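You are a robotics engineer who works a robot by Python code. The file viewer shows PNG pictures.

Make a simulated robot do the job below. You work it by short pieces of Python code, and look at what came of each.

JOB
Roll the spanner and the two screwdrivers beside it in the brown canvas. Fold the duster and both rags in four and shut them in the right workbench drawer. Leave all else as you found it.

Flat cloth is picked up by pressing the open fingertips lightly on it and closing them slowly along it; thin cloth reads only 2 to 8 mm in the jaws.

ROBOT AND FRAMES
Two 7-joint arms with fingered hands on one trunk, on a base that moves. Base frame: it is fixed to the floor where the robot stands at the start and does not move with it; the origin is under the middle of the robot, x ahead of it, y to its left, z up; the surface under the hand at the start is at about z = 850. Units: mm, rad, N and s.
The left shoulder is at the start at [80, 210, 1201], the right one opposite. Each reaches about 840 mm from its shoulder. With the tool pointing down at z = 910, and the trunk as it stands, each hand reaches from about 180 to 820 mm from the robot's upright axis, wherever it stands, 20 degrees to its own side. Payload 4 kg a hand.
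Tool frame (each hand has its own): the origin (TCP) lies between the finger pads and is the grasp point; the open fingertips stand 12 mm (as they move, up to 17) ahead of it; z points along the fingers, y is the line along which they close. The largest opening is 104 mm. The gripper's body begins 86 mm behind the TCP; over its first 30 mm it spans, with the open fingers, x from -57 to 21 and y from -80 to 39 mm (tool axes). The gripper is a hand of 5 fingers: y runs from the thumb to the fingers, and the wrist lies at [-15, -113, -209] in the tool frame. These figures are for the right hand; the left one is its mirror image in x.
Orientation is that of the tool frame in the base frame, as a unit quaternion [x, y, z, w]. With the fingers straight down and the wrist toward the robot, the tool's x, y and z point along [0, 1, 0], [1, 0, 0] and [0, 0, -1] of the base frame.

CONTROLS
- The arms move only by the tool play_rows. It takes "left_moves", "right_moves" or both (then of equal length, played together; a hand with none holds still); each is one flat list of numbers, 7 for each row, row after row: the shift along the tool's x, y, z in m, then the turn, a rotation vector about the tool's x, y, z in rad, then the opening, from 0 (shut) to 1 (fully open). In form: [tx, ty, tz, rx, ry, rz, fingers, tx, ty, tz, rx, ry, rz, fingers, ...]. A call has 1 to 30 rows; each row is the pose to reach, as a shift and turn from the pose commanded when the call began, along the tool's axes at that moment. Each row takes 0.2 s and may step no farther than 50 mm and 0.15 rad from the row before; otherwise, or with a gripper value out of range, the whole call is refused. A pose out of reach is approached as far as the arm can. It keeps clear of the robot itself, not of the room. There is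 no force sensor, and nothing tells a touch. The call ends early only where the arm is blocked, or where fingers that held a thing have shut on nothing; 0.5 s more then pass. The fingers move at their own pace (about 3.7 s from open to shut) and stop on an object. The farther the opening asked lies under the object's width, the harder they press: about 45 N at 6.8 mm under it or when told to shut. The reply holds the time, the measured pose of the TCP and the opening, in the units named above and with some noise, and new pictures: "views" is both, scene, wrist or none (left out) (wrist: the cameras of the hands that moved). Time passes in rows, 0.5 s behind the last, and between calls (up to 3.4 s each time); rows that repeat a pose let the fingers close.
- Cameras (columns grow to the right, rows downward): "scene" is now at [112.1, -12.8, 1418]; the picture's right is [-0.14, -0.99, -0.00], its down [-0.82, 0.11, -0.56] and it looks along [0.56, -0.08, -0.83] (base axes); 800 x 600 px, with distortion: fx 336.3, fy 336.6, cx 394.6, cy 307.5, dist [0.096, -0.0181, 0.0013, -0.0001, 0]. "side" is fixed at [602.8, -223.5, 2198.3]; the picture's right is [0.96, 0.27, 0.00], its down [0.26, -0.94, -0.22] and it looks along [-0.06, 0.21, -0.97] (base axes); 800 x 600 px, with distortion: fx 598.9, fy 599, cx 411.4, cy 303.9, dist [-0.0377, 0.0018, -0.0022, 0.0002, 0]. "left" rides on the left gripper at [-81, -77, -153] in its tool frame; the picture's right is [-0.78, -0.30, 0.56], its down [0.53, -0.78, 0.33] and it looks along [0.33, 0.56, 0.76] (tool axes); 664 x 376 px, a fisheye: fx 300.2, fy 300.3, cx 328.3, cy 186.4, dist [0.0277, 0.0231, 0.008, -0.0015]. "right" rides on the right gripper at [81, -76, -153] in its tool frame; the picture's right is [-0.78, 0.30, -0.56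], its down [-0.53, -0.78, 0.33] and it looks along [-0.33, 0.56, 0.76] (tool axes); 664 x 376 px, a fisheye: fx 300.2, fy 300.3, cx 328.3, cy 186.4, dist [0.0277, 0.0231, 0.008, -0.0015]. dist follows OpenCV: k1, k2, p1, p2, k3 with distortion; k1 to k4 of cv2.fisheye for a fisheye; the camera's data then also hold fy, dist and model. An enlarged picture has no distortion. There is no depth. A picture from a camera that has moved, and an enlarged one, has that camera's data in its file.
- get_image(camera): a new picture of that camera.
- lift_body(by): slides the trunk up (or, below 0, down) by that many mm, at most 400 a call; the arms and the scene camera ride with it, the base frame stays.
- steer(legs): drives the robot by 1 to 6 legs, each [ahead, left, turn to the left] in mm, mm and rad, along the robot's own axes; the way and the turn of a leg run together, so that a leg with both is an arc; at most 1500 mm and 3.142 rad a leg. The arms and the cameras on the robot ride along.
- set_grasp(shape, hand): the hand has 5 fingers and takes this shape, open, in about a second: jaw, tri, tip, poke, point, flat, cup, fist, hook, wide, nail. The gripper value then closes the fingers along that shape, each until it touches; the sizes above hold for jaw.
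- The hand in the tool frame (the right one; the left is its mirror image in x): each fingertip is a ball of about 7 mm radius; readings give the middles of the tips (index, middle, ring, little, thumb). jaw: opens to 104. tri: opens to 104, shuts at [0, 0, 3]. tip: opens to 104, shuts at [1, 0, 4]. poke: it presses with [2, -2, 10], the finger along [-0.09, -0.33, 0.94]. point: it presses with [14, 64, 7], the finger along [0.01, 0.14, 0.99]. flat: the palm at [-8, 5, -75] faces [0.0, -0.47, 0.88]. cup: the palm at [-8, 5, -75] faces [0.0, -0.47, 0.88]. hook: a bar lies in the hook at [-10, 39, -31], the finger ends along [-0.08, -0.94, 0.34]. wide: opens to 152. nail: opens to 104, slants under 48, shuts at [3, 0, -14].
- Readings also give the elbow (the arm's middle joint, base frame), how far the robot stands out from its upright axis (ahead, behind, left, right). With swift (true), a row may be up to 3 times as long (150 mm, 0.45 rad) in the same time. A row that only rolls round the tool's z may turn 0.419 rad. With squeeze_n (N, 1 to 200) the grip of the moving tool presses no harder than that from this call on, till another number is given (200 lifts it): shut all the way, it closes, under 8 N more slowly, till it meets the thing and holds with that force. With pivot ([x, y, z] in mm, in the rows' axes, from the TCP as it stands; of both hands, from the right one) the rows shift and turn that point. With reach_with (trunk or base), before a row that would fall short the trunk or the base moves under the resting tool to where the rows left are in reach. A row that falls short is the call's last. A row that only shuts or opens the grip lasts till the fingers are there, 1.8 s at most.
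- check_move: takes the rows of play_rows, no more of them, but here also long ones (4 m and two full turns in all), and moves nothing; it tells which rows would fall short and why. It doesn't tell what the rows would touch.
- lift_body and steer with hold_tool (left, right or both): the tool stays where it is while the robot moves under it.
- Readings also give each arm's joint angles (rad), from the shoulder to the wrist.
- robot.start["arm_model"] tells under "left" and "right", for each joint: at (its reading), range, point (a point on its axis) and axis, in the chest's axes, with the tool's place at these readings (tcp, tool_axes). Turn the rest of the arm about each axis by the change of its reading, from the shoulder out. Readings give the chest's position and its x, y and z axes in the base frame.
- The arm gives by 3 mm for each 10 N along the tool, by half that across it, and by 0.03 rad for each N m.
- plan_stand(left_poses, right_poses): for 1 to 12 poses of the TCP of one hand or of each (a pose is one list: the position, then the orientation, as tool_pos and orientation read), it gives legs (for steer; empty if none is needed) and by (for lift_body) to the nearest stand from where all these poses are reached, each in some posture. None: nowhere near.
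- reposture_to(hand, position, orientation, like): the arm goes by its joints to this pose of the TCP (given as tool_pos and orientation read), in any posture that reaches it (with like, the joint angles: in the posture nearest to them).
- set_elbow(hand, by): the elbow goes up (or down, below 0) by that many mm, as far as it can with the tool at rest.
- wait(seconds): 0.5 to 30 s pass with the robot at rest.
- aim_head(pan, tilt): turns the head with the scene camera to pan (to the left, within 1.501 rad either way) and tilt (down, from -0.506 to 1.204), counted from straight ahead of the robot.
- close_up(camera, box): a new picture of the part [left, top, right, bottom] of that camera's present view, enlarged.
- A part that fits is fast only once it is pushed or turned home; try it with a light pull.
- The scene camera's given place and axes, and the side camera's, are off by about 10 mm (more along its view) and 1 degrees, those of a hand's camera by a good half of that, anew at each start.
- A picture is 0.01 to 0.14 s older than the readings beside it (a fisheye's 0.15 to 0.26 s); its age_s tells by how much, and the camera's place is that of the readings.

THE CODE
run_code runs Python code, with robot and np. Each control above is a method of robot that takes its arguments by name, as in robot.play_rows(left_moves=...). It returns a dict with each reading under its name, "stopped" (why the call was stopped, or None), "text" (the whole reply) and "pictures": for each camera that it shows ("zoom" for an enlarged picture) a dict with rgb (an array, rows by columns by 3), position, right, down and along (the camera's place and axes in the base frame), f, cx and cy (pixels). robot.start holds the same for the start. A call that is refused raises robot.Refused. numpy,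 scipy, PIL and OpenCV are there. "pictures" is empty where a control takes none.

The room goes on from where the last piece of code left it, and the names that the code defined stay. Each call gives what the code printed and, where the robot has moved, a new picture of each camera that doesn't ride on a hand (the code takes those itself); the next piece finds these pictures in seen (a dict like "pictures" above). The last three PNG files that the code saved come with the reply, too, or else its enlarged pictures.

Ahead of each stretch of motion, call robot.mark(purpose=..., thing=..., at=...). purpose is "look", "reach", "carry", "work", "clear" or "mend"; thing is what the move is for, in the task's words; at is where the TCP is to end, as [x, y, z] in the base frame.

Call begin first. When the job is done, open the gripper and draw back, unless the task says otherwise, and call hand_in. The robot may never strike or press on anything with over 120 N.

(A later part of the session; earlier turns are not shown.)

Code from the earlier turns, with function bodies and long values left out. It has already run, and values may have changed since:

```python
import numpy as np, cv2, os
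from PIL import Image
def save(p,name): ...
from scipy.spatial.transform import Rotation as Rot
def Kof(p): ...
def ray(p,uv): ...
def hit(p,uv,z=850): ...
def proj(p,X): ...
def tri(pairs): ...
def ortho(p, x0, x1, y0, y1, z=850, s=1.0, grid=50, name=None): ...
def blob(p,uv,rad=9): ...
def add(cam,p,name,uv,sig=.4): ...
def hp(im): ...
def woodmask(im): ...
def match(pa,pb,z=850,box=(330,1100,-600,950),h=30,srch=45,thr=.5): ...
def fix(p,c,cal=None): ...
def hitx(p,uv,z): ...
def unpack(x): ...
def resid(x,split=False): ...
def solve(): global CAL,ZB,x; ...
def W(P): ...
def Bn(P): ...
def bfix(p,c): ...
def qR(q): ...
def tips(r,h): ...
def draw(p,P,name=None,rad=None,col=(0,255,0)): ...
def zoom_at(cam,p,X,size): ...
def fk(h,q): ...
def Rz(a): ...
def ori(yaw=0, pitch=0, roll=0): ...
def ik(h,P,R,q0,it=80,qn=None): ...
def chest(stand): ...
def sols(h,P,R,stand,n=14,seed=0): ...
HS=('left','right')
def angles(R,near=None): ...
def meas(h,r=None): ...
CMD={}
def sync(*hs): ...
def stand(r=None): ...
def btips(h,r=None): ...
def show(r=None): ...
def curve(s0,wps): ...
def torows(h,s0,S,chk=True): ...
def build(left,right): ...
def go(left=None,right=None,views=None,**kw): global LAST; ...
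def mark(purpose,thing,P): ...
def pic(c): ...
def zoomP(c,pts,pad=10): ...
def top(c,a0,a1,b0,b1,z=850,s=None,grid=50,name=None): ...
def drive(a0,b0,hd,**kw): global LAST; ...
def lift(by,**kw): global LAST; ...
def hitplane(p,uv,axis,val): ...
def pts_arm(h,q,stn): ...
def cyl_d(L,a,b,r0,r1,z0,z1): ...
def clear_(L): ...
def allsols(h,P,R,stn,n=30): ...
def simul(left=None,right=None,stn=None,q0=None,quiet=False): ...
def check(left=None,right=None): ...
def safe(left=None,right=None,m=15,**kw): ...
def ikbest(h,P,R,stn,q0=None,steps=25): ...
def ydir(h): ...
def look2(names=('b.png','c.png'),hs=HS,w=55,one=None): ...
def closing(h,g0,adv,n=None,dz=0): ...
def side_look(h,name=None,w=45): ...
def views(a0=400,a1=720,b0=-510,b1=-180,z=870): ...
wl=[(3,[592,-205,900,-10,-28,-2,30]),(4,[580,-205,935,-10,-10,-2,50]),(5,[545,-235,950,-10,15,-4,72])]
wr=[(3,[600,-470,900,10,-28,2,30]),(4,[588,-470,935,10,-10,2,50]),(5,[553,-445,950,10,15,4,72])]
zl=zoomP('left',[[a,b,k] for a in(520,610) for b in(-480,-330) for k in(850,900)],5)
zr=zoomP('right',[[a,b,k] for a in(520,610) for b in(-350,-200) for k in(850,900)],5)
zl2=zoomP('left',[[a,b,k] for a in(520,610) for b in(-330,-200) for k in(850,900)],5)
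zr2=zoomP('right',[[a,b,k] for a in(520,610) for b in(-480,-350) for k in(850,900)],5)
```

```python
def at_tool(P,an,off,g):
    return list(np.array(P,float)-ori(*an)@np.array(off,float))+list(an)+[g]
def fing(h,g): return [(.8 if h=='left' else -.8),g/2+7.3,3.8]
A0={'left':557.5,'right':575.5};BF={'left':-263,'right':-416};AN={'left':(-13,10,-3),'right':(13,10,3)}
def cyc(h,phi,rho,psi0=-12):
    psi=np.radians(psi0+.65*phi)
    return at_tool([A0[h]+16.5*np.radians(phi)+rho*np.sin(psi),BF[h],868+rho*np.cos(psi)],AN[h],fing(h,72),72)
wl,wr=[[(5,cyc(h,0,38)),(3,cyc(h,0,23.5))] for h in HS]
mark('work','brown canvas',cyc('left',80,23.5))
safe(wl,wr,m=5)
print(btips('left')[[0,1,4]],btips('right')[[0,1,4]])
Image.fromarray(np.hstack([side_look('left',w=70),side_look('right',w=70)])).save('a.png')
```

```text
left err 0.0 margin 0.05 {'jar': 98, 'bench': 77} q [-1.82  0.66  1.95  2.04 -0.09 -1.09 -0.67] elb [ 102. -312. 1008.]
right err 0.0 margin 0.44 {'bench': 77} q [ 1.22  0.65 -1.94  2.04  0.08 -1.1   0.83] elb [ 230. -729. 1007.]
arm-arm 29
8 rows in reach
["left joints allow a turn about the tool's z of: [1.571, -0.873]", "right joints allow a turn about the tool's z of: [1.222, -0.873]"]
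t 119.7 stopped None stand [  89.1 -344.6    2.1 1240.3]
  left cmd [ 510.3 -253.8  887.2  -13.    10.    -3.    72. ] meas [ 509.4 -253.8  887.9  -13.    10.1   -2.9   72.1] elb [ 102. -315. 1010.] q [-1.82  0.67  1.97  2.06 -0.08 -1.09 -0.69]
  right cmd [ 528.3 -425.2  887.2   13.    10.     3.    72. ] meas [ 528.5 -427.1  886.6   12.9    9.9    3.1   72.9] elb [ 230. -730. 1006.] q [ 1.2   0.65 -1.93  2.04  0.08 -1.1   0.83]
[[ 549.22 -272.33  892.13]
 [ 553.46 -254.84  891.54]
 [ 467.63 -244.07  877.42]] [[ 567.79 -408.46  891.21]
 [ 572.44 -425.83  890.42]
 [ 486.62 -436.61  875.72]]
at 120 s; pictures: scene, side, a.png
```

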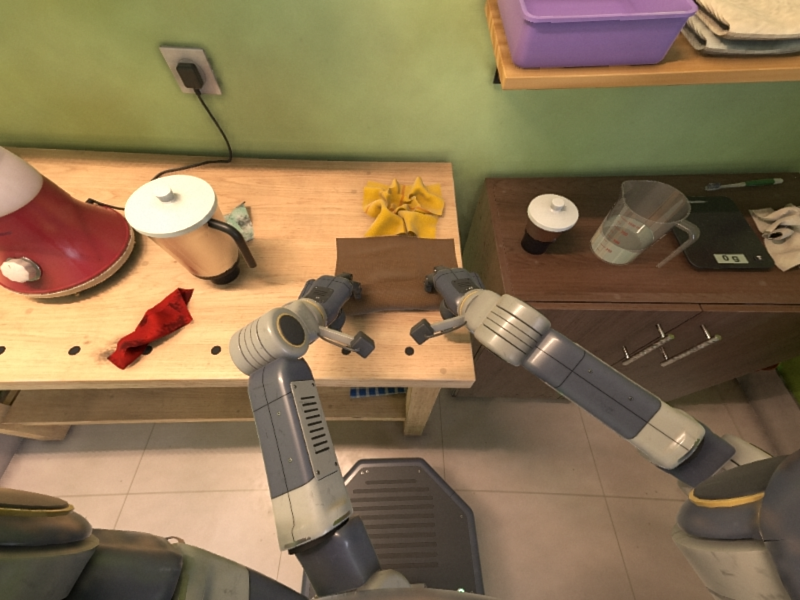

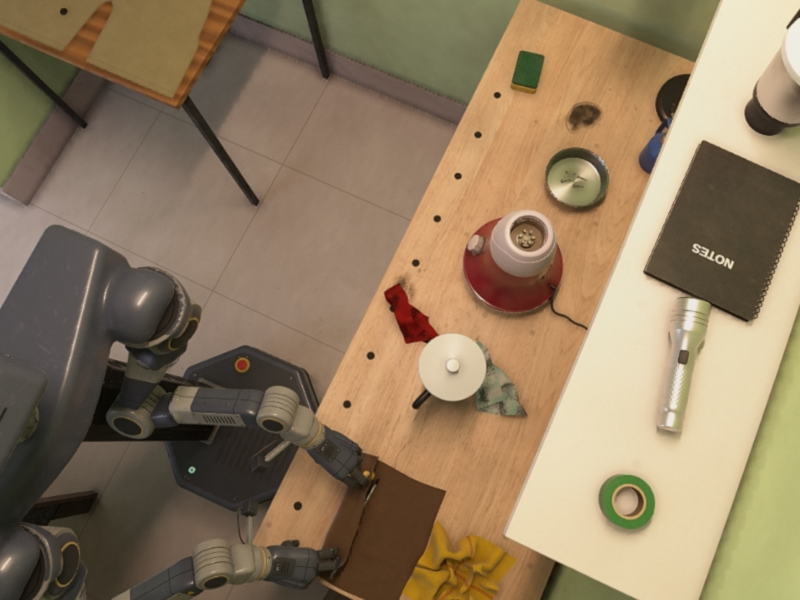

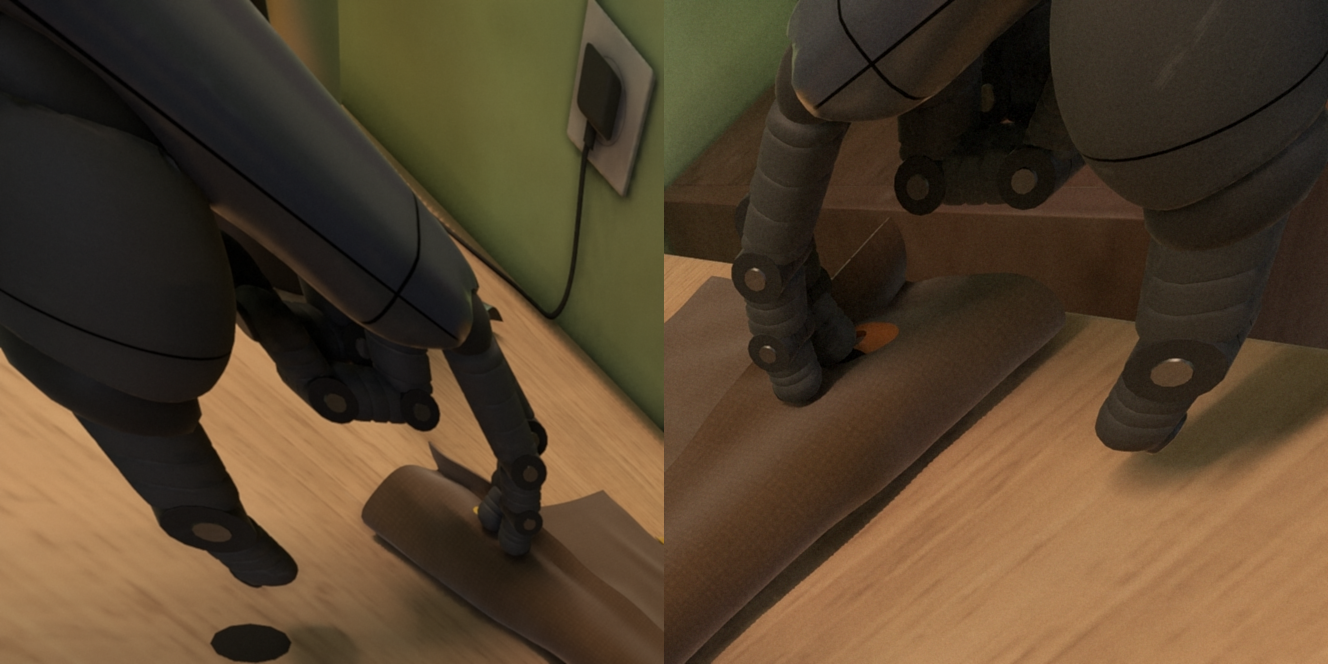

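```python
RH={'left':22.3,'right':20.8}
wl,wr=[[(1,cyc(h,0,RH[h]))]+[(2,cyc(h,p_,RH[h])) for p_ in(16,32,48,64,80)] for h in HS]
safe(wl,wr,m=5)
print(btips('left')[[0,1,4]],btips('right')[[0,1,4]])
Image.fromarray(np.hstack([side_look('left',w=70),side_look('right',w=70)])).save('b.png')
top('side',510,680,-490,-200,z=875,s=4,grid=10,name='a.png');look2(one='c.png',w=70)
```

```text
left err 0.0 margin 0.06 {'jar': 110, 'bench': 71} q [-1.58  0.64  1.75  1.9  -0.11 -1.09 -0.67] elb [ 145. -312. 1001.]
right err 0.0 margin 0.54 {'bench': 70} q [ 1.06  0.67 -1.76  1.89  0.16 -1.05  0.78] elb [ 256. -721. 1008.]
arm-arm 29
11 rows in reach
["left joints allow a turn about the tool's z of: [1.571, -0.698]", "right joints allow a turn about the tool's z of: [1.396, -0.698]"]
t 122.4 stopped None stand [  89.5 -344.5    2.1 1240.4]
  left cmd [ 552.5 -253.8  881.3  -13.    10.    -3.    72. ] meas [ 552.3 -254.8  882.7  -12.9   10.4   -3.1   73.4] elb [ 151. -341. 1025.] q [-1.55  0.76  1.82  1.92 -0.12 -1.08 -0.81]
  right cmd [ 569.6 -425.2  880.2   13.    10.     3.    72. ] meas [ 570.4 -426.7  880.5   12.9   10.1    3.1   71.8] elb [ 254. -721. 1006.] q [ 1.06  0.66 -1.75  1.9   0.16 -1.05  0.78]
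[[ 593.2  -272.22  887.46]
 [ 596.37 -256.94  887.04]
 [ 510.54 -245.1   872.01]] [[ 609.63 -408.09  885.22]
 [ 614.28 -425.47  884.44]
 [ 528.5  -436.23  869.5 ]]
at 122 s; pictures: scene, side, b.png, a.png, c.png
```

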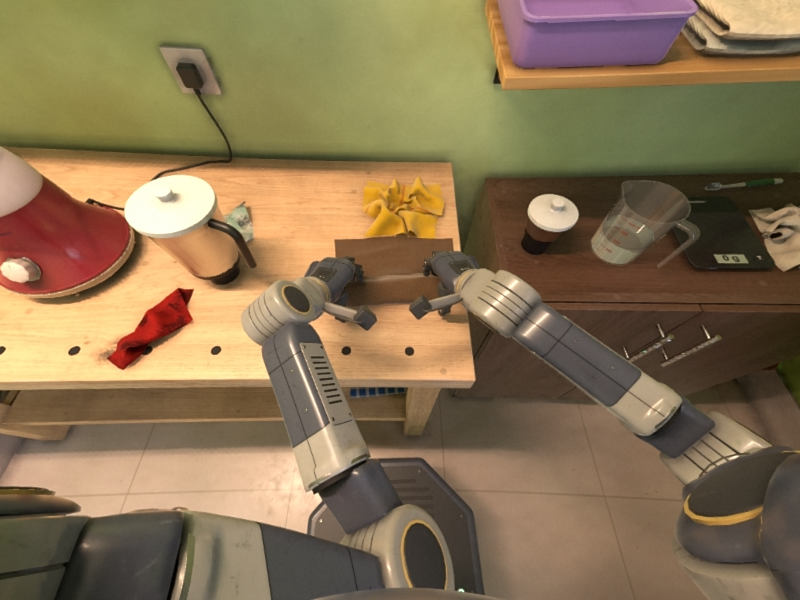

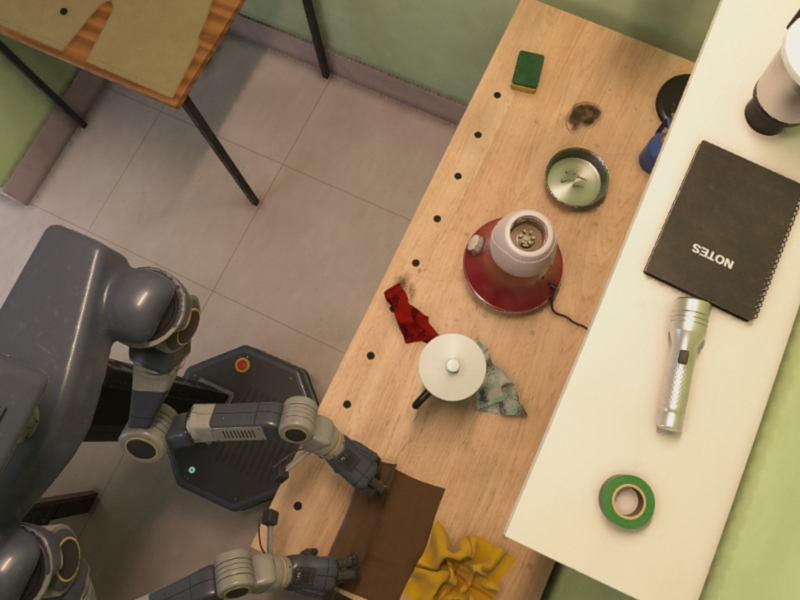

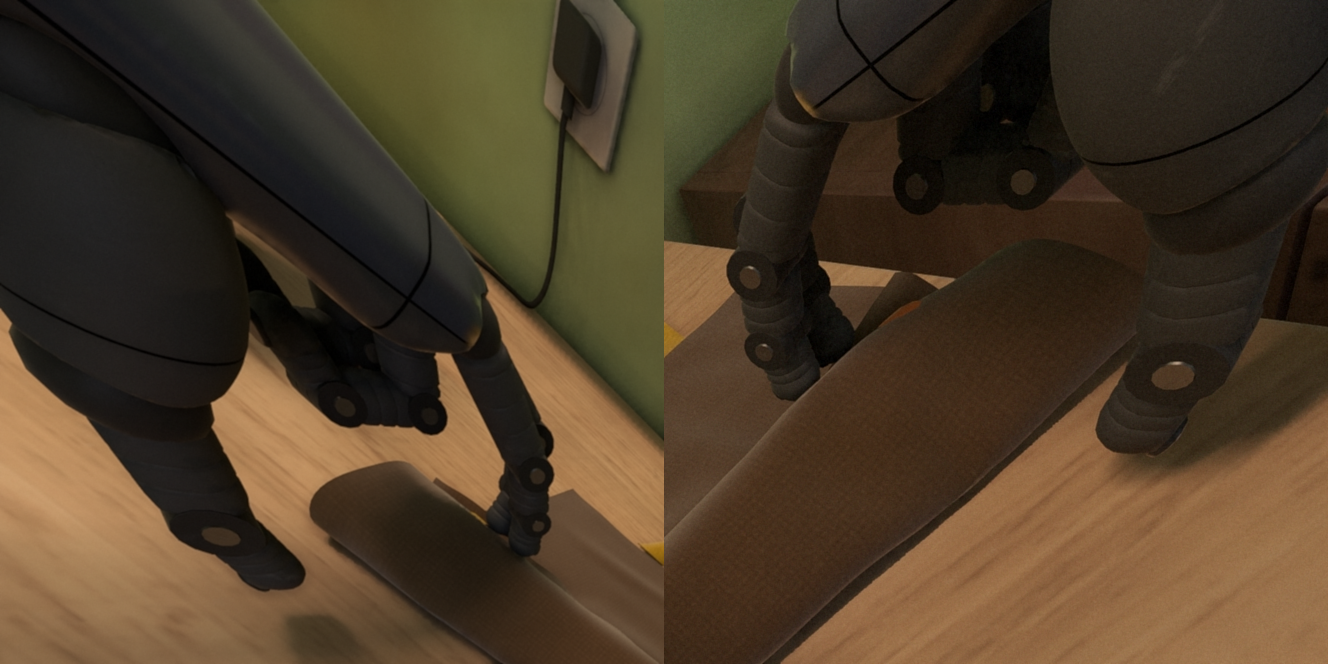

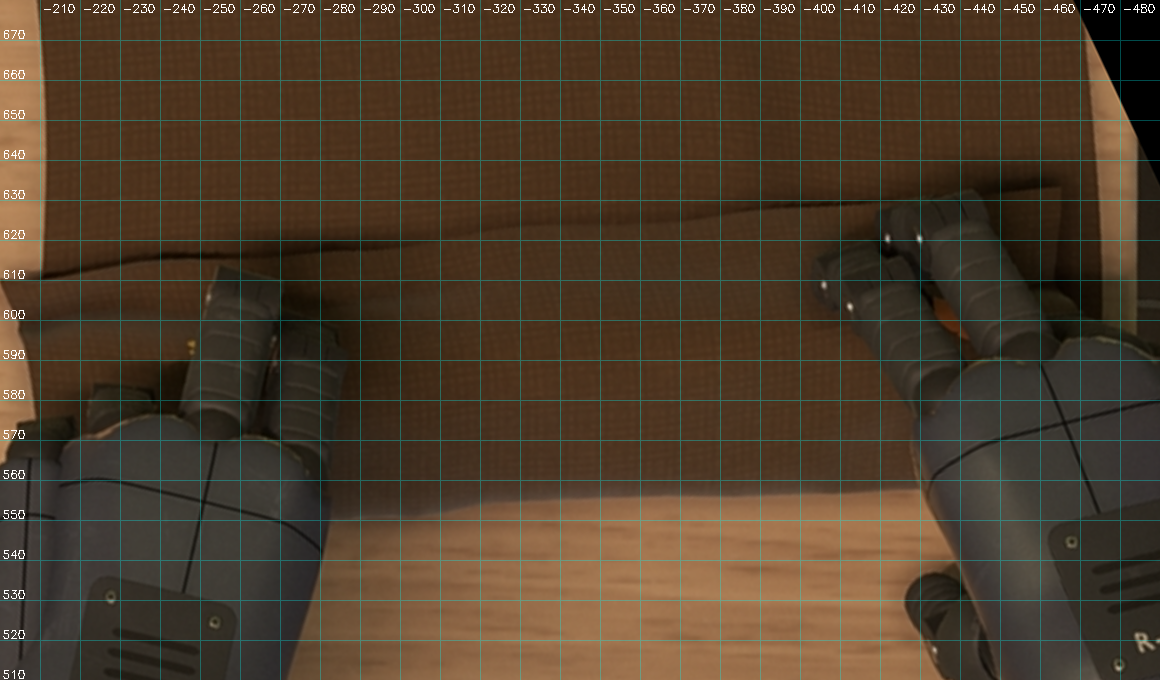

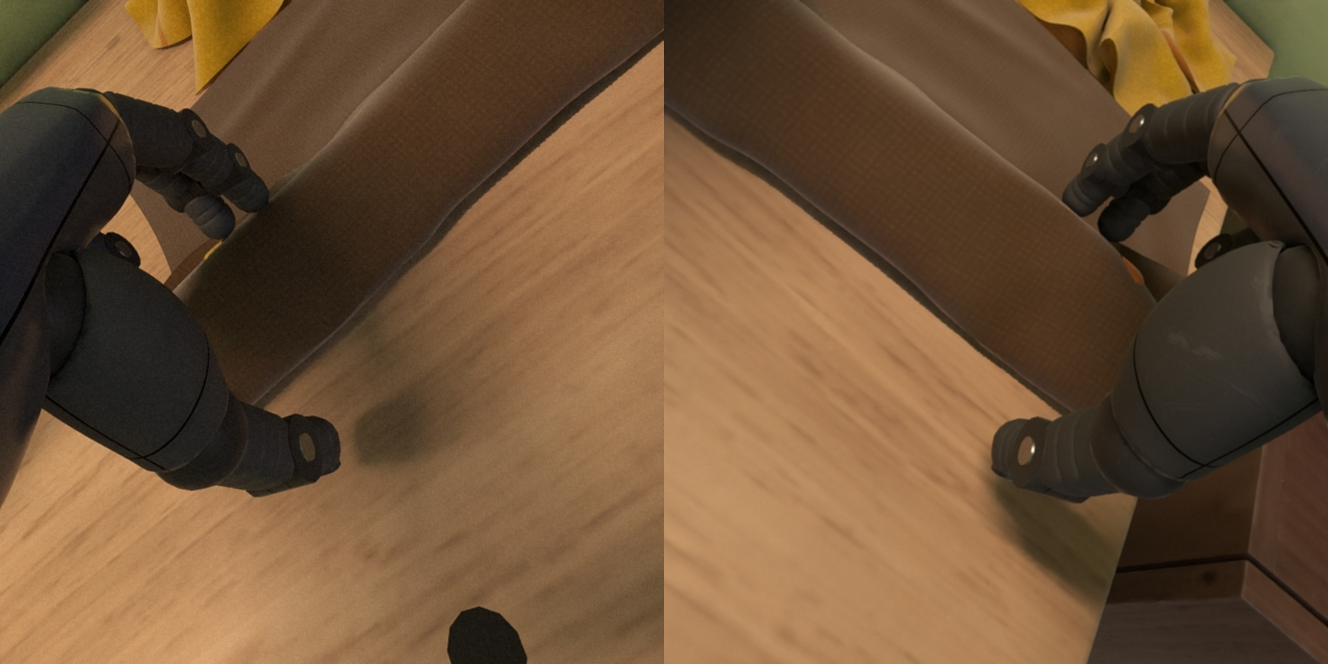

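```python
def ft(h,F,T,b,yaw,roll):
    # F,T: (a,z) of finger-tip midpoint and thumb tip, in the vertical plane through the TCP
    F=np.array(F,float);T=np.array(T,float);d=F-T;pitch=np.degrees(np.arctan2(d[1],d[0]));g=np.linalg.norm(d)-14.6
    M=(F+T)/2;an=(yaw,pitch,roll if h=='right' else -roll)
    return at_tool([M[0],b,M[1]],an,[0,0,3.4],g)
wl=[(3,ft('left',(600,885.5),(521,864),-259,-4,8)),(3,ft('left',(604,880),(534,861),-264,4,14)),(2,ft('left',(604,878),(543,860.6),-264,5,14))]
wr=[(3,ft('right',(617,884),(537,864),-423,9,8)),(3,ft('right',(621,880),(546,861),-418,6,14)),(2,ft('right',(621,878),(553,860.6),-417,5,14))]
print(np.round([w[1] for w in wl+wr],1))
safe(wl,wr,m=5)
print(btips('left')[[0,1,4]],btips('right')[[0,1,4]])
go([(1,[None]*6+[0])],[(1,[None]*6+[0])],squeeze_n=14)
print(btips('left')[[0,1,4]],btips('right')[[0,1,4]])
Image.fromarray(np.hstack([side_look('left',w=70),side_look('right',w=70)])).save('b.png')
top('side',510,680,-490,-200,z=875,s=4,grid=10,name='a.png');look2(one='c.png',w=70)
```

```text
[[ 559.7 -258.5  878.    -4.    15.2   -8.    67.3]
 [ 568.1 -263.2  873.7    4.    15.2  -14.    57.9]
 [ 572.5 -263.3  872.5    5.    15.9  -14.    48.8]
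 [ 576.3 -423.6  877.3    9.    14.     8.    67.9]
 [ 582.8 -418.9  873.7    6.    14.2   14.    62.8]
 [ 586.3 -417.9  872.5    5.    14.4   14.    55.6]]
left err 0.0 margin 0.24 {'jar': 104, 'bench': 55} q [-1.6   0.85  1.96  1.84 -0.03 -0.77 -0.69] elb [ 143. -361. 1049.]
right err 0.0 margin 0.66 {'bench': 55} q [ 1.19  0.56 -1.8   1.83  0.1  -0.85  0.87] elb [ 224. -707.  989.]
arm-arm 24
8 rows in reach
["left joints allow a turn about the tool's z of: [4.189, -0.698]", "right joints allow a turn about the tool's z of: [1.745, -5.934]"]
t 124.9 stopped None stand [  89.8 -344.7    2.1 1240.3]
  left cmd [ 572.5 -263.3  872.5    5.    15.9  -14.    48.8] meas [ 572.  -263.1  872.3    5.    15.7  -14.1   39.7] elb [ 141. -360. 1047.] q [-1.61  0.85  1.97  1.86 -0.02 -0.78 -0.69]
  right cmd [ 586.3 -417.9  872.5    5.    14.4   14.    55.6] meas [ 587.2 -419.8  871.7    4.9   14.2   14.1   55.1] elb [ 222. -706.  988.] q [ 1.18  0.56 -1.79  1.84  0.1  -0.85  0.86]
[[ 599.41 -270.86  878.46]
 [ 597.93 -252.24  874.28]
 [ 548.59 -265.77  862.62]] [[ 621.09 -408.31  878.7 ]
 [ 622.89 -425.09  874.43]
 [ 553.59 -421.61  860.36]]
["left joints allow a turn about the tool's z of: [4.189, -0.698]", "right joints allow a turn about the tool's z of: [1.745, -5.934]"]
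t 126.8 stopped None stand [  89.4 -344.6    2.1 1240.4]
  left cmd [ 572.5 -263.3  872.5    5.    15.9  -14.     0. ] meas [ 571.8 -263.2  872.7    5.1   15.8  -14.2   37.5] elb [ 142. -361. 1048.] q [-1.61  0.85  1.97  1.86 -0.02 -0.78 -0.69]
  right cmd [ 586.3 -417.9  872.5    5.    14.4   14.     0. ] meas [ 587.4 -420.4  873.5    4.8   14.3   14.2   32.4] elb [ 223. -707.  988.] q [ 1.18  0.56 -1.79  1.84  0.1  -0.85  0.86]
[[ 599.36 -270.74  878.05]
 [ 597.7  -252.46  873.76]
 [ 549.48 -265.58  863.97]] [[ 607.69 -408.48  877.32]
 [ 609.58 -425.34  873.01]
 [ 561.14 -421.28  862.67]]
at 127 s; pictures: scene, side, b.png, a.png, c.png
```

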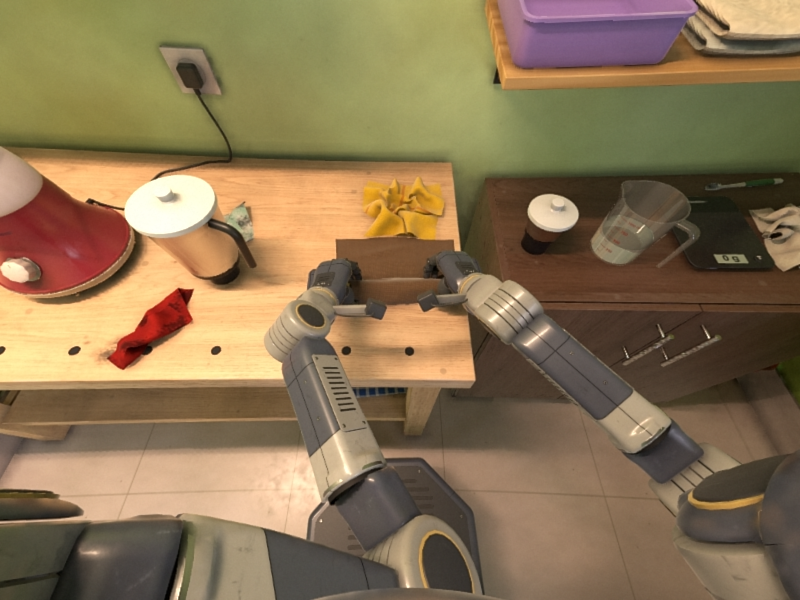

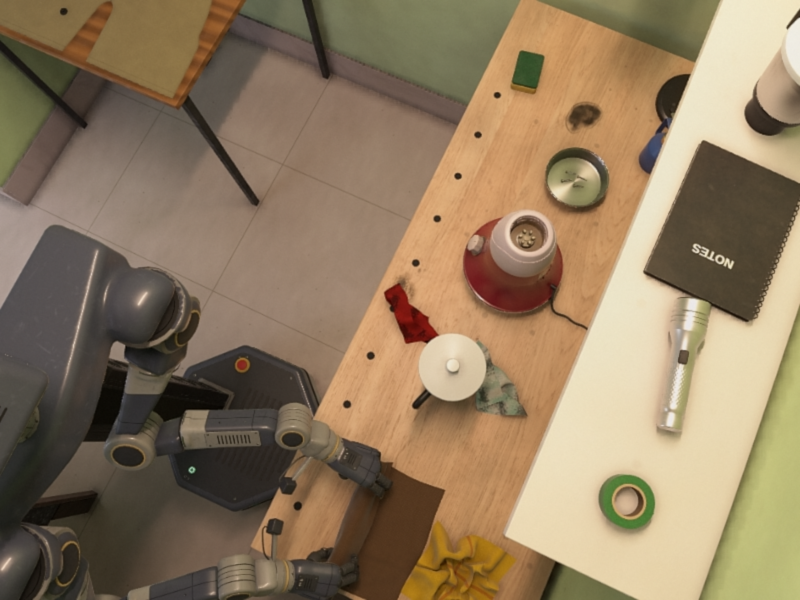

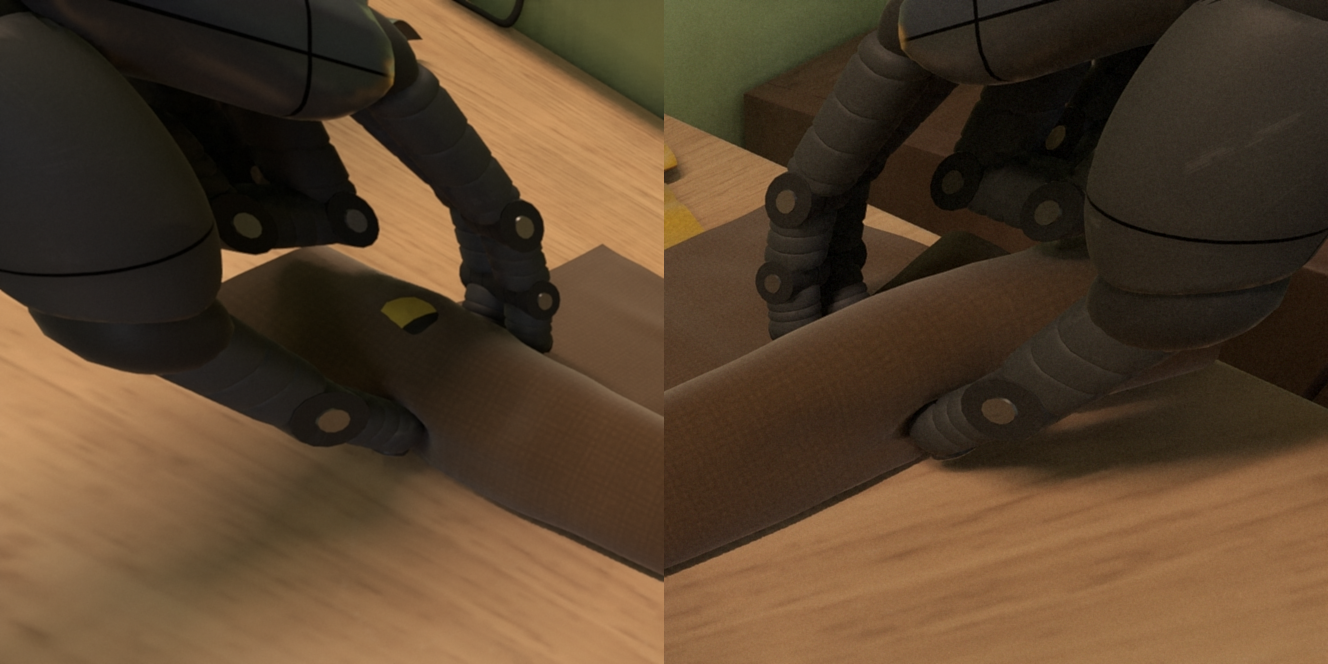

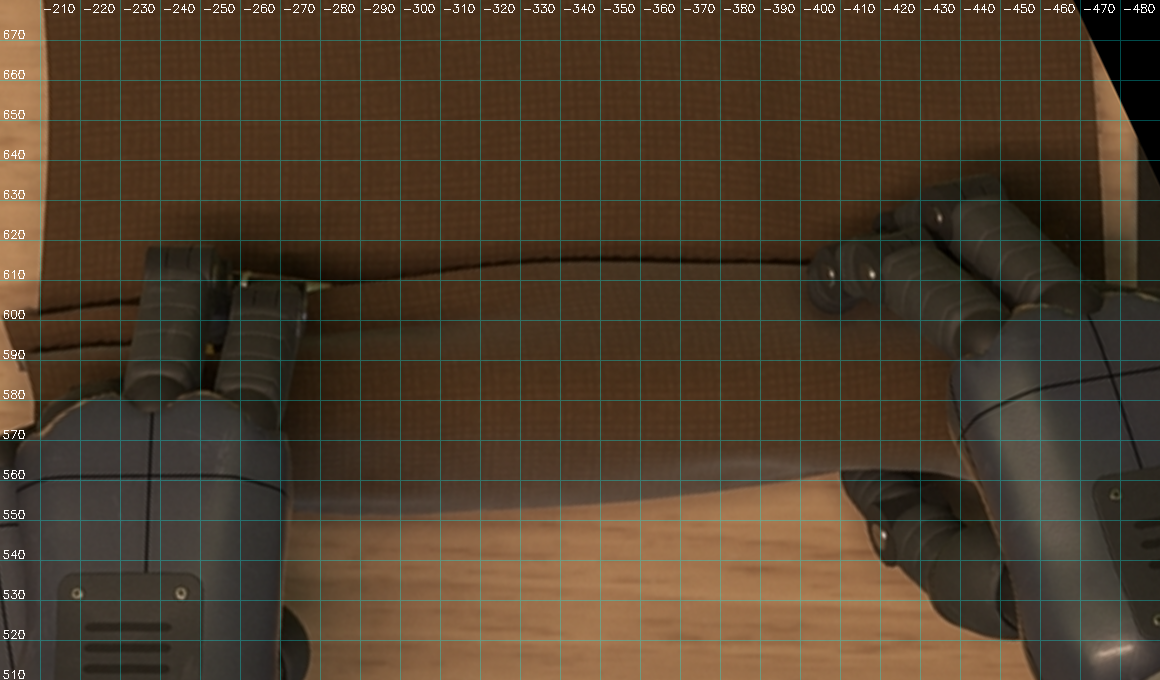

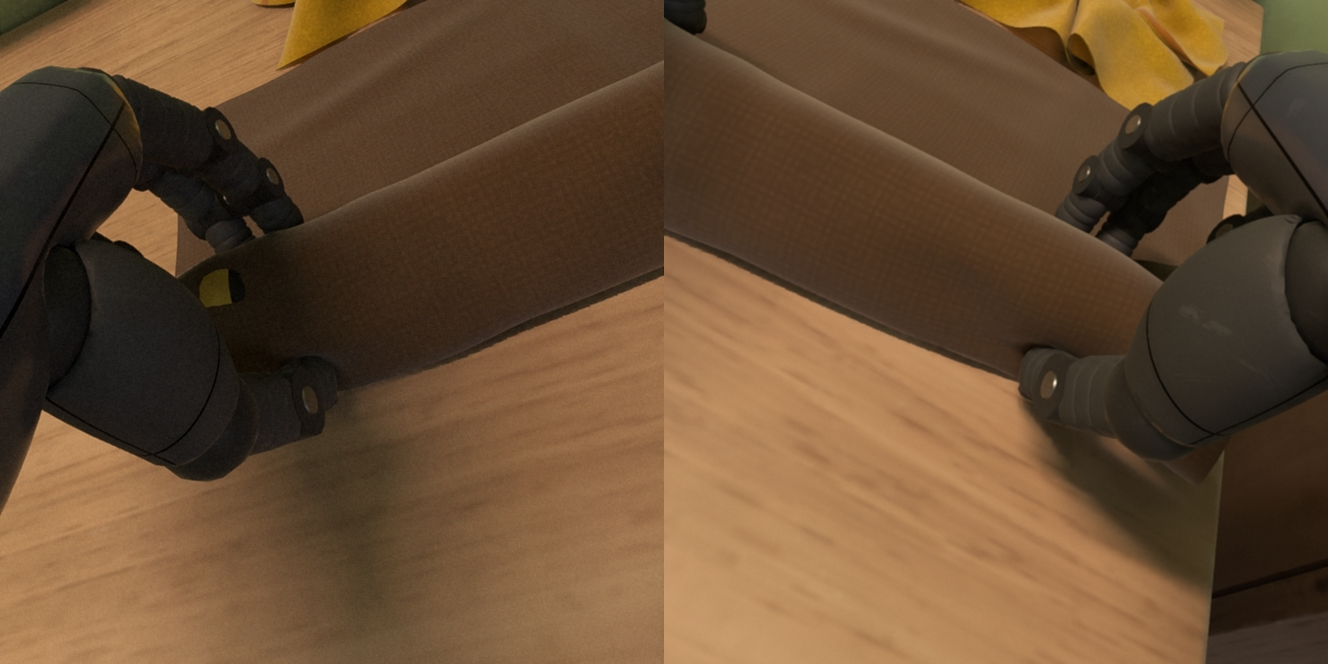

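```python
def turned(s,ang,ax_yaw,dz=0,da=0,yaw=0):
    R=Rot.from_rotvec(np.radians(ang)*(Rz(ax_yaw)@[0,1.,0])).as_matrix()@Rz(yaw)@ori(*s[3:6])
    return [s[0]+da,s[1],s[2]+dz]+angles(R,s[3])+[s[6]]
sL,sR=CMD['left'].copy(),CMD['right'].copy()
wl=[(4,turned(sL,12,5,9,1)),(5,turned(sL,42,5,16,4)),(5,turned(sL,72,5,15,7))]
wr=[(4,turned(sR,12,5,9,0,5)),(5,turned(sR,42,5,16,1,6)),(5,turned(sR,72,5,15,2,6))]
print(np.round([w[1] for w in wl+wr],1))
safe(wl,wr,m=5)
def rollviews(a0=510,a1=740):
    print(btips('left')[[0,1,4]],btips('right')[[0,1,4]])
    top('side',a0,a1,-490,-200,z=875,s=3.5,grid=20,name='a.png')
    zz=zoomP('scene',[[a,b,k] for a in(a0,a1) for b in(-490,-195) for k in(850,900)],2);save(zz,'b.png')
    Image.fromarray(np.vstack([np.hstack([side_look('left',w=70),side_look('right',w=70)]),np.hstack([pic('left')['rgb'],pic('right')['rgb']])])).save('c.png')
rollviews()
```

```text
[[ 573.5 -263.3  881.5    5.     3.9  -14.     0. ]
 [ 576.5 -263.3  888.5    5.   -26.1  -14.     0. ]
 [ 579.5 -263.3  887.5    5.   -56.1  -14.     0. ]
 [ 586.3 -417.9  881.5    9.8    2.4   15.     0. ]
 [ 587.3 -417.9  888.5   11.6  -27.4   18.5    0. ]
 [ 588.3 -417.9  887.5   15.7  -57.1   24.5    0. ]]
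left err 0.0 margin 0.31 {'jar': 84, 'bench': 26} q [-0.56  1.28  1.6   0.78 -1.25 -1.7  -0.02] elb [ 399. -290. 1156.]
right err 0.0 margin 0.33 {'bench': 19} q [ 0.24  1.16 -1.25  0.64  1.45 -1.68  0.45] elb [ 438. -624. 1116.]
arm-arm 26
14 rows in reach
["left joints allow a turn about the tool's z of: [1.222, -0.873]", "right joints allow a turn about the tool's z of: [0.873, -0.873]"]
t 130.1 stopped None stand [  92.  -344.     2.1 1240.4]
  left cmd [ 579.5 -263.3  887.5    5.   -56.1  -14.     0. ] meas [ 579.3 -262.3  887.9    4.9  -56.1  -13.8   35.6] elb [ 396. -295. 1151.] q [-0.57  1.27  1.57  0.82 -1.22 -1.72 -0.04]
  right cmd [ 588.3 -417.9  887.5   15.7  -57.1   24.5    0. ] meas [ 589.6 -419.4  887.    15.3  -57.3   24.2   30. ] elb [ 436. -626. 1113.] q [ 0.24  1.15 -1.22  0.66  1.43 -1.69  0.46]
[[ 593.41 -270.99  864.1 ]
 [ 588.9  -253.45  864.38]
 [ 563.02 -263.09  906.49]] [[ 598.91 -405.88  865.61]
 [ 596.62 -424.56  864.46]
 [ 574.2  -418.33  907.37]]
at 130 s; pictures: scene, side, a.png, b.png, c.png
```

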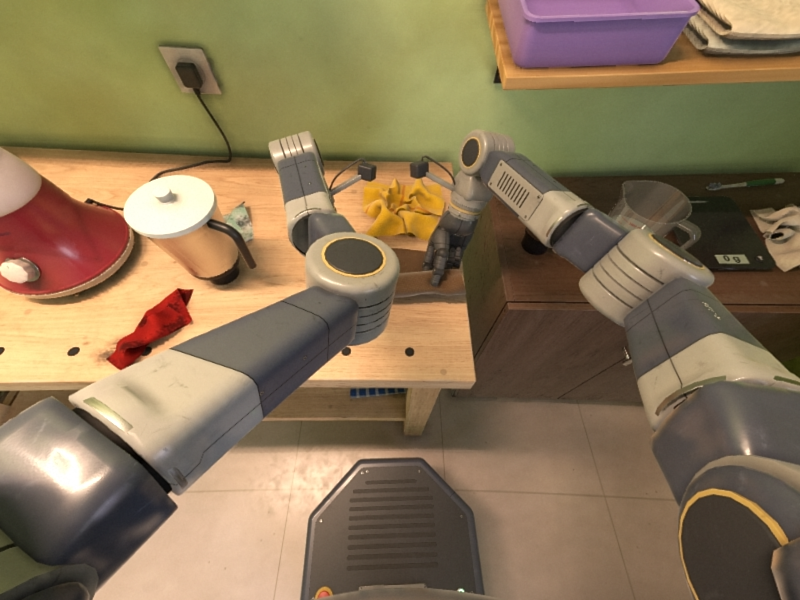

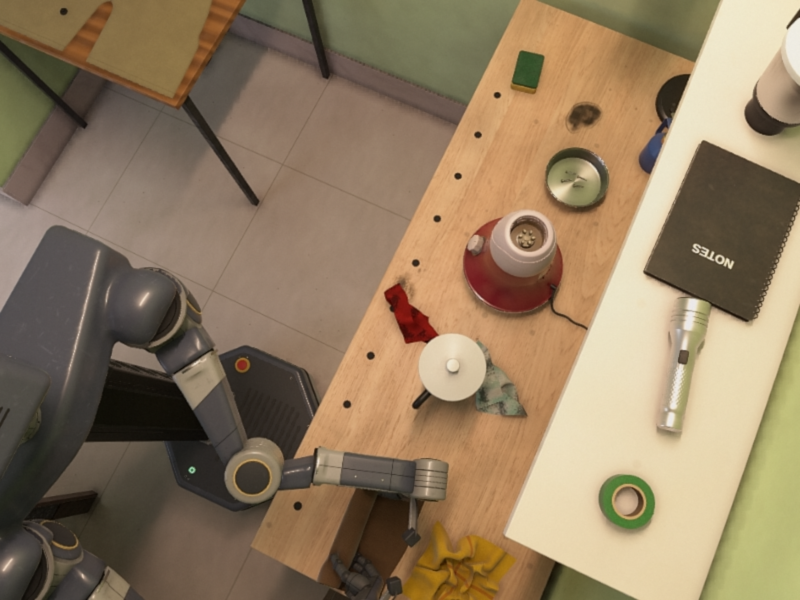

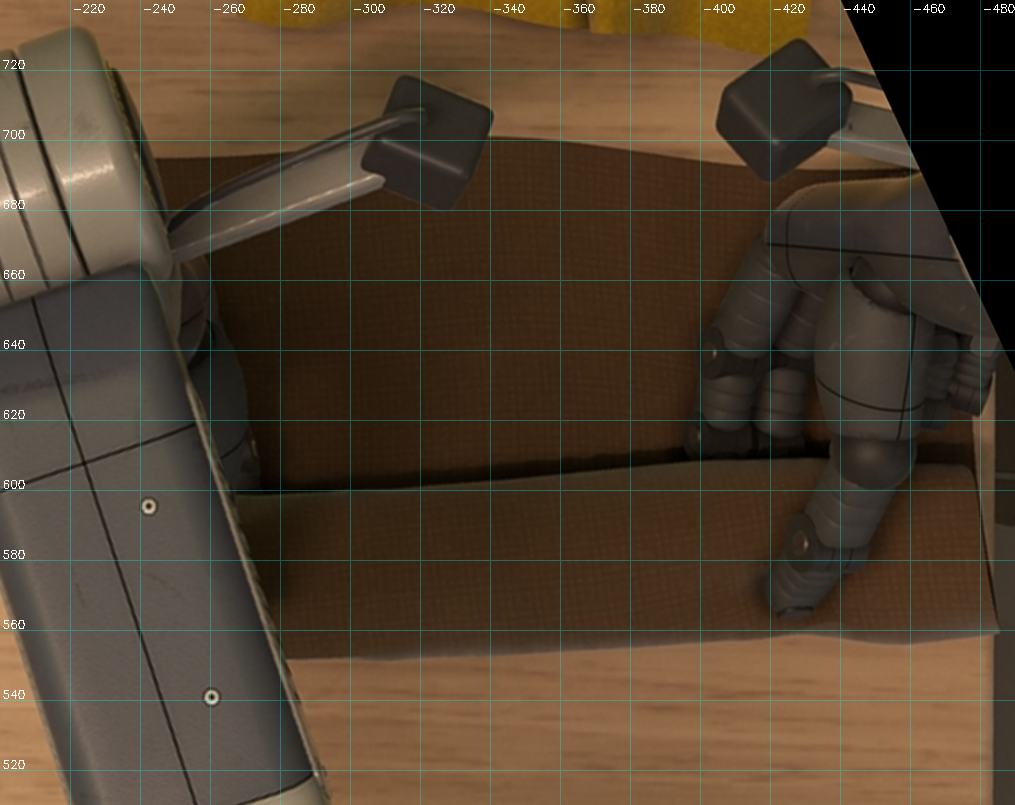

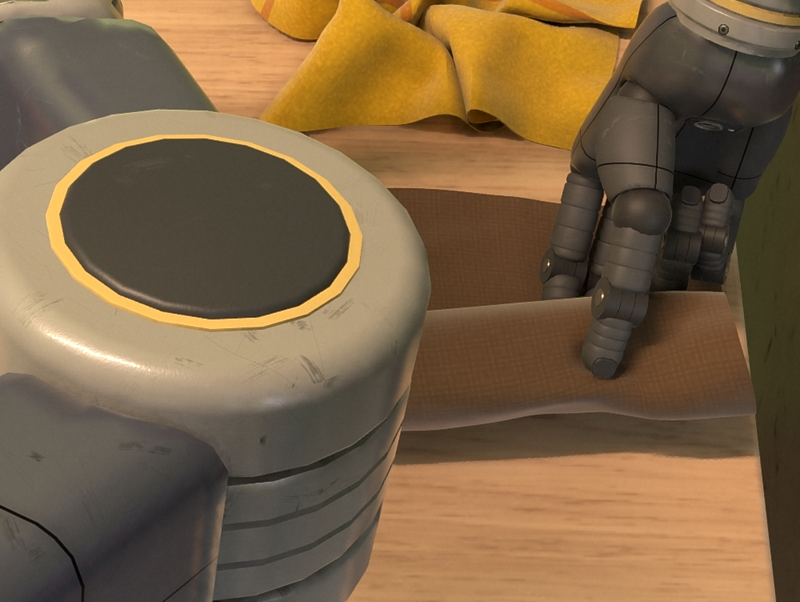

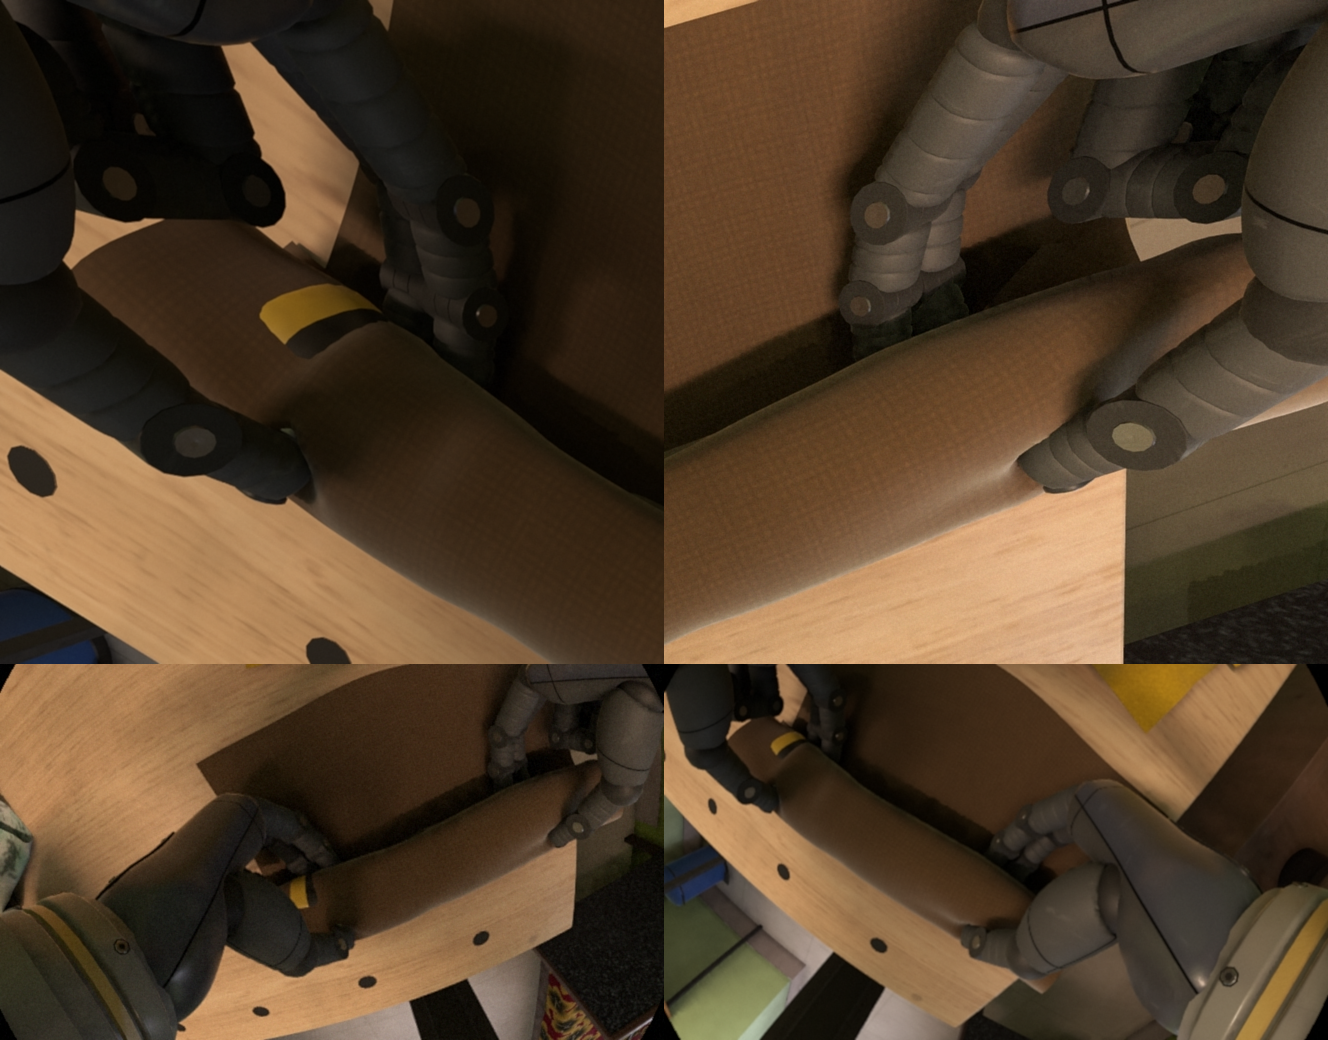

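```python
wl=[(4,turned(sL,54,5,6,3)),(3,turned(sL,39,5,2.5,-1))]
wr=[(4,turned(sR,54,5,6,-1,6)),(3,turned(sR,38,5,2.5,-5,6))]
safe(wl,wr,m=5)
print(btips('left')[[0,1,4]],btips('right')[[0,1,4]])
def rel(h,g):
    s=CMD[h];return [(2,[s[0]+1,s[1],s[2]+3.5,s[3],s[4]+2,s[5],g])]
go(rel('left',48),rel('right',44))
AN={'left':(-6,5,-6),'right':(16,5,6)}
def up(h,a,b):
    s=CMD[h];return [(4,[s[0]+3,s[1],s[2]+26,s[3],s[4]+8,s[5]*.9,62]),(5,at_tool([a,b,918],AN[h],fing(h,70),70))]
mark('clear','brown canvas',[525,-258,915])
safe(up('left',566,-262),up('right',577,-418),m=5)
rollviews()
```

```text
left err 0.0 margin 0.33 {'jar': 83, 'bench': 27} q [-1.04  1.17  1.66  1.52 -0.88 -1.34 -0.39] elb [ 295. -374. 1126.]
right err 0.0 margin 0.36 {'bench': 21} q [ 0.68  0.95 -1.39  1.46  1.02 -1.3   0.68] elb [ 358. -711. 1063.]
arm-arm 36
7 rows in reach
["left joints allow a turn about the tool's z of: [2.269, -1.92]", "right joints allow a turn about the tool's z of: [2.094, -1.92]"]
t 132.1 stopped None stand [  90.2 -344.9    2.1 1240.3]
  left cmd [ 571.5 -263.3  875.     5.   -23.1  -14.     0. ] meas [ 571.7 -264.8  877.4    4.9  -23.   -14.2   33.8] elb [ 296. -378. 1133.] q [-1.03  1.2   1.68  1.53 -0.89 -1.33 -0.42]
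  right cmd [ 581.3 -417.9  875.    11.3  -23.4   18.     0. ] meas [ 582.8 -419.4  875.7   11.2  -23.1   18.1   30.2] elb [ 359. -714. 1068.] q [ 0.68  0.97 -1.41  1.46  1.03 -1.28  0.7 ]
[[ 594.17 -273.25  866.57]
 [ 589.24 -255.23  864.53]
 [ 546.35 -267.66  884.69]] [[ 601.38 -404.97  865.9 ]
 [ 599.48 -424.79  861.45]
 [ 558.39 -423.47  883.76]]
["left joints allow a turn about the tool's z of: [2.443, -2.094]", "right joints allow a turn about the tool's z of: [2.094, -1.92]"]
t 133.0 stopped None stand [  90.8 -344.6    2.1 1240.1]
  left cmd [ 572.5 -263.3  878.5    5.   -21.1  -14.    48. ] meas [ 571.8 -263.1  878.5    5.1  -21.   -13.8   44.8] elb [ 288. -380. 1131.] q [-1.06  1.19  1.68  1.56 -0.87 -1.31 -0.43]
  right cmd [ 582.3 -417.9  878.5   11.3  -21.4   18.    44. ] meas [ 582.4 -419.1  877.7   11.4  -21.7   18.    41.3] elb [ 355. -717. 1066.] q [ 0.7   0.96 -1.41  1.49  1.01 -1.27  0.7 ]
left err 0.0 margin 0.32 {'jar': 95, 'bench': 53} q [-1.54  1.01  1.82  2.04 -0.4  -1.14 -0.78] elb [ 158. -388. 1085.]
right err 0.0 margin 0.52 {'bench': 49} q [ 1.07  0.85 -1.74  2.04  0.42 -1.15  0.81] elb [ 276. -755. 1045.]
arm-arm 25
9 rows in reach
["left joints allow a turn about the tool's z of: [1.222, -0.524]", "right joints allow a turn about the tool's z of: [1.047, -3.84]"]
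t 136.0 stopped None stand [  89.8 -344.8    2.1 1240.2]
  left cmd [ 523.7 -258.   918.2   -6.     5.    -6.    70. ] meas [ 522.9 -257.9  918.3   -5.8    4.8   -6.    69.9] elb [ 157. -388. 1085.] q [-1.54  1.01  1.82  2.05 -0.39 -1.15 -0.78]
  right cmd [ 536.1 -429.3  918.2   16.     5.     6.    70. ] meas [ 536.6 -430.9  917.6   16.1    4.9    6.    70.5] elb [ 275. -756. 1045.] q [ 1.06  0.85 -1.74  2.04  0.43 -1.15  0.8 ]
[[ 563.94 -270.87  918.71]
 [ 567.13 -254.17  916.44]
 [ 479.76 -254.49  911.55]] [[ 574.15 -410.16  917.98]
 [ 579.64 -427.83  916.05]
 [ 495.17 -442.58  910.58]]
at 136 s; pictures: scene, side, a.png, b.png, c.png
```

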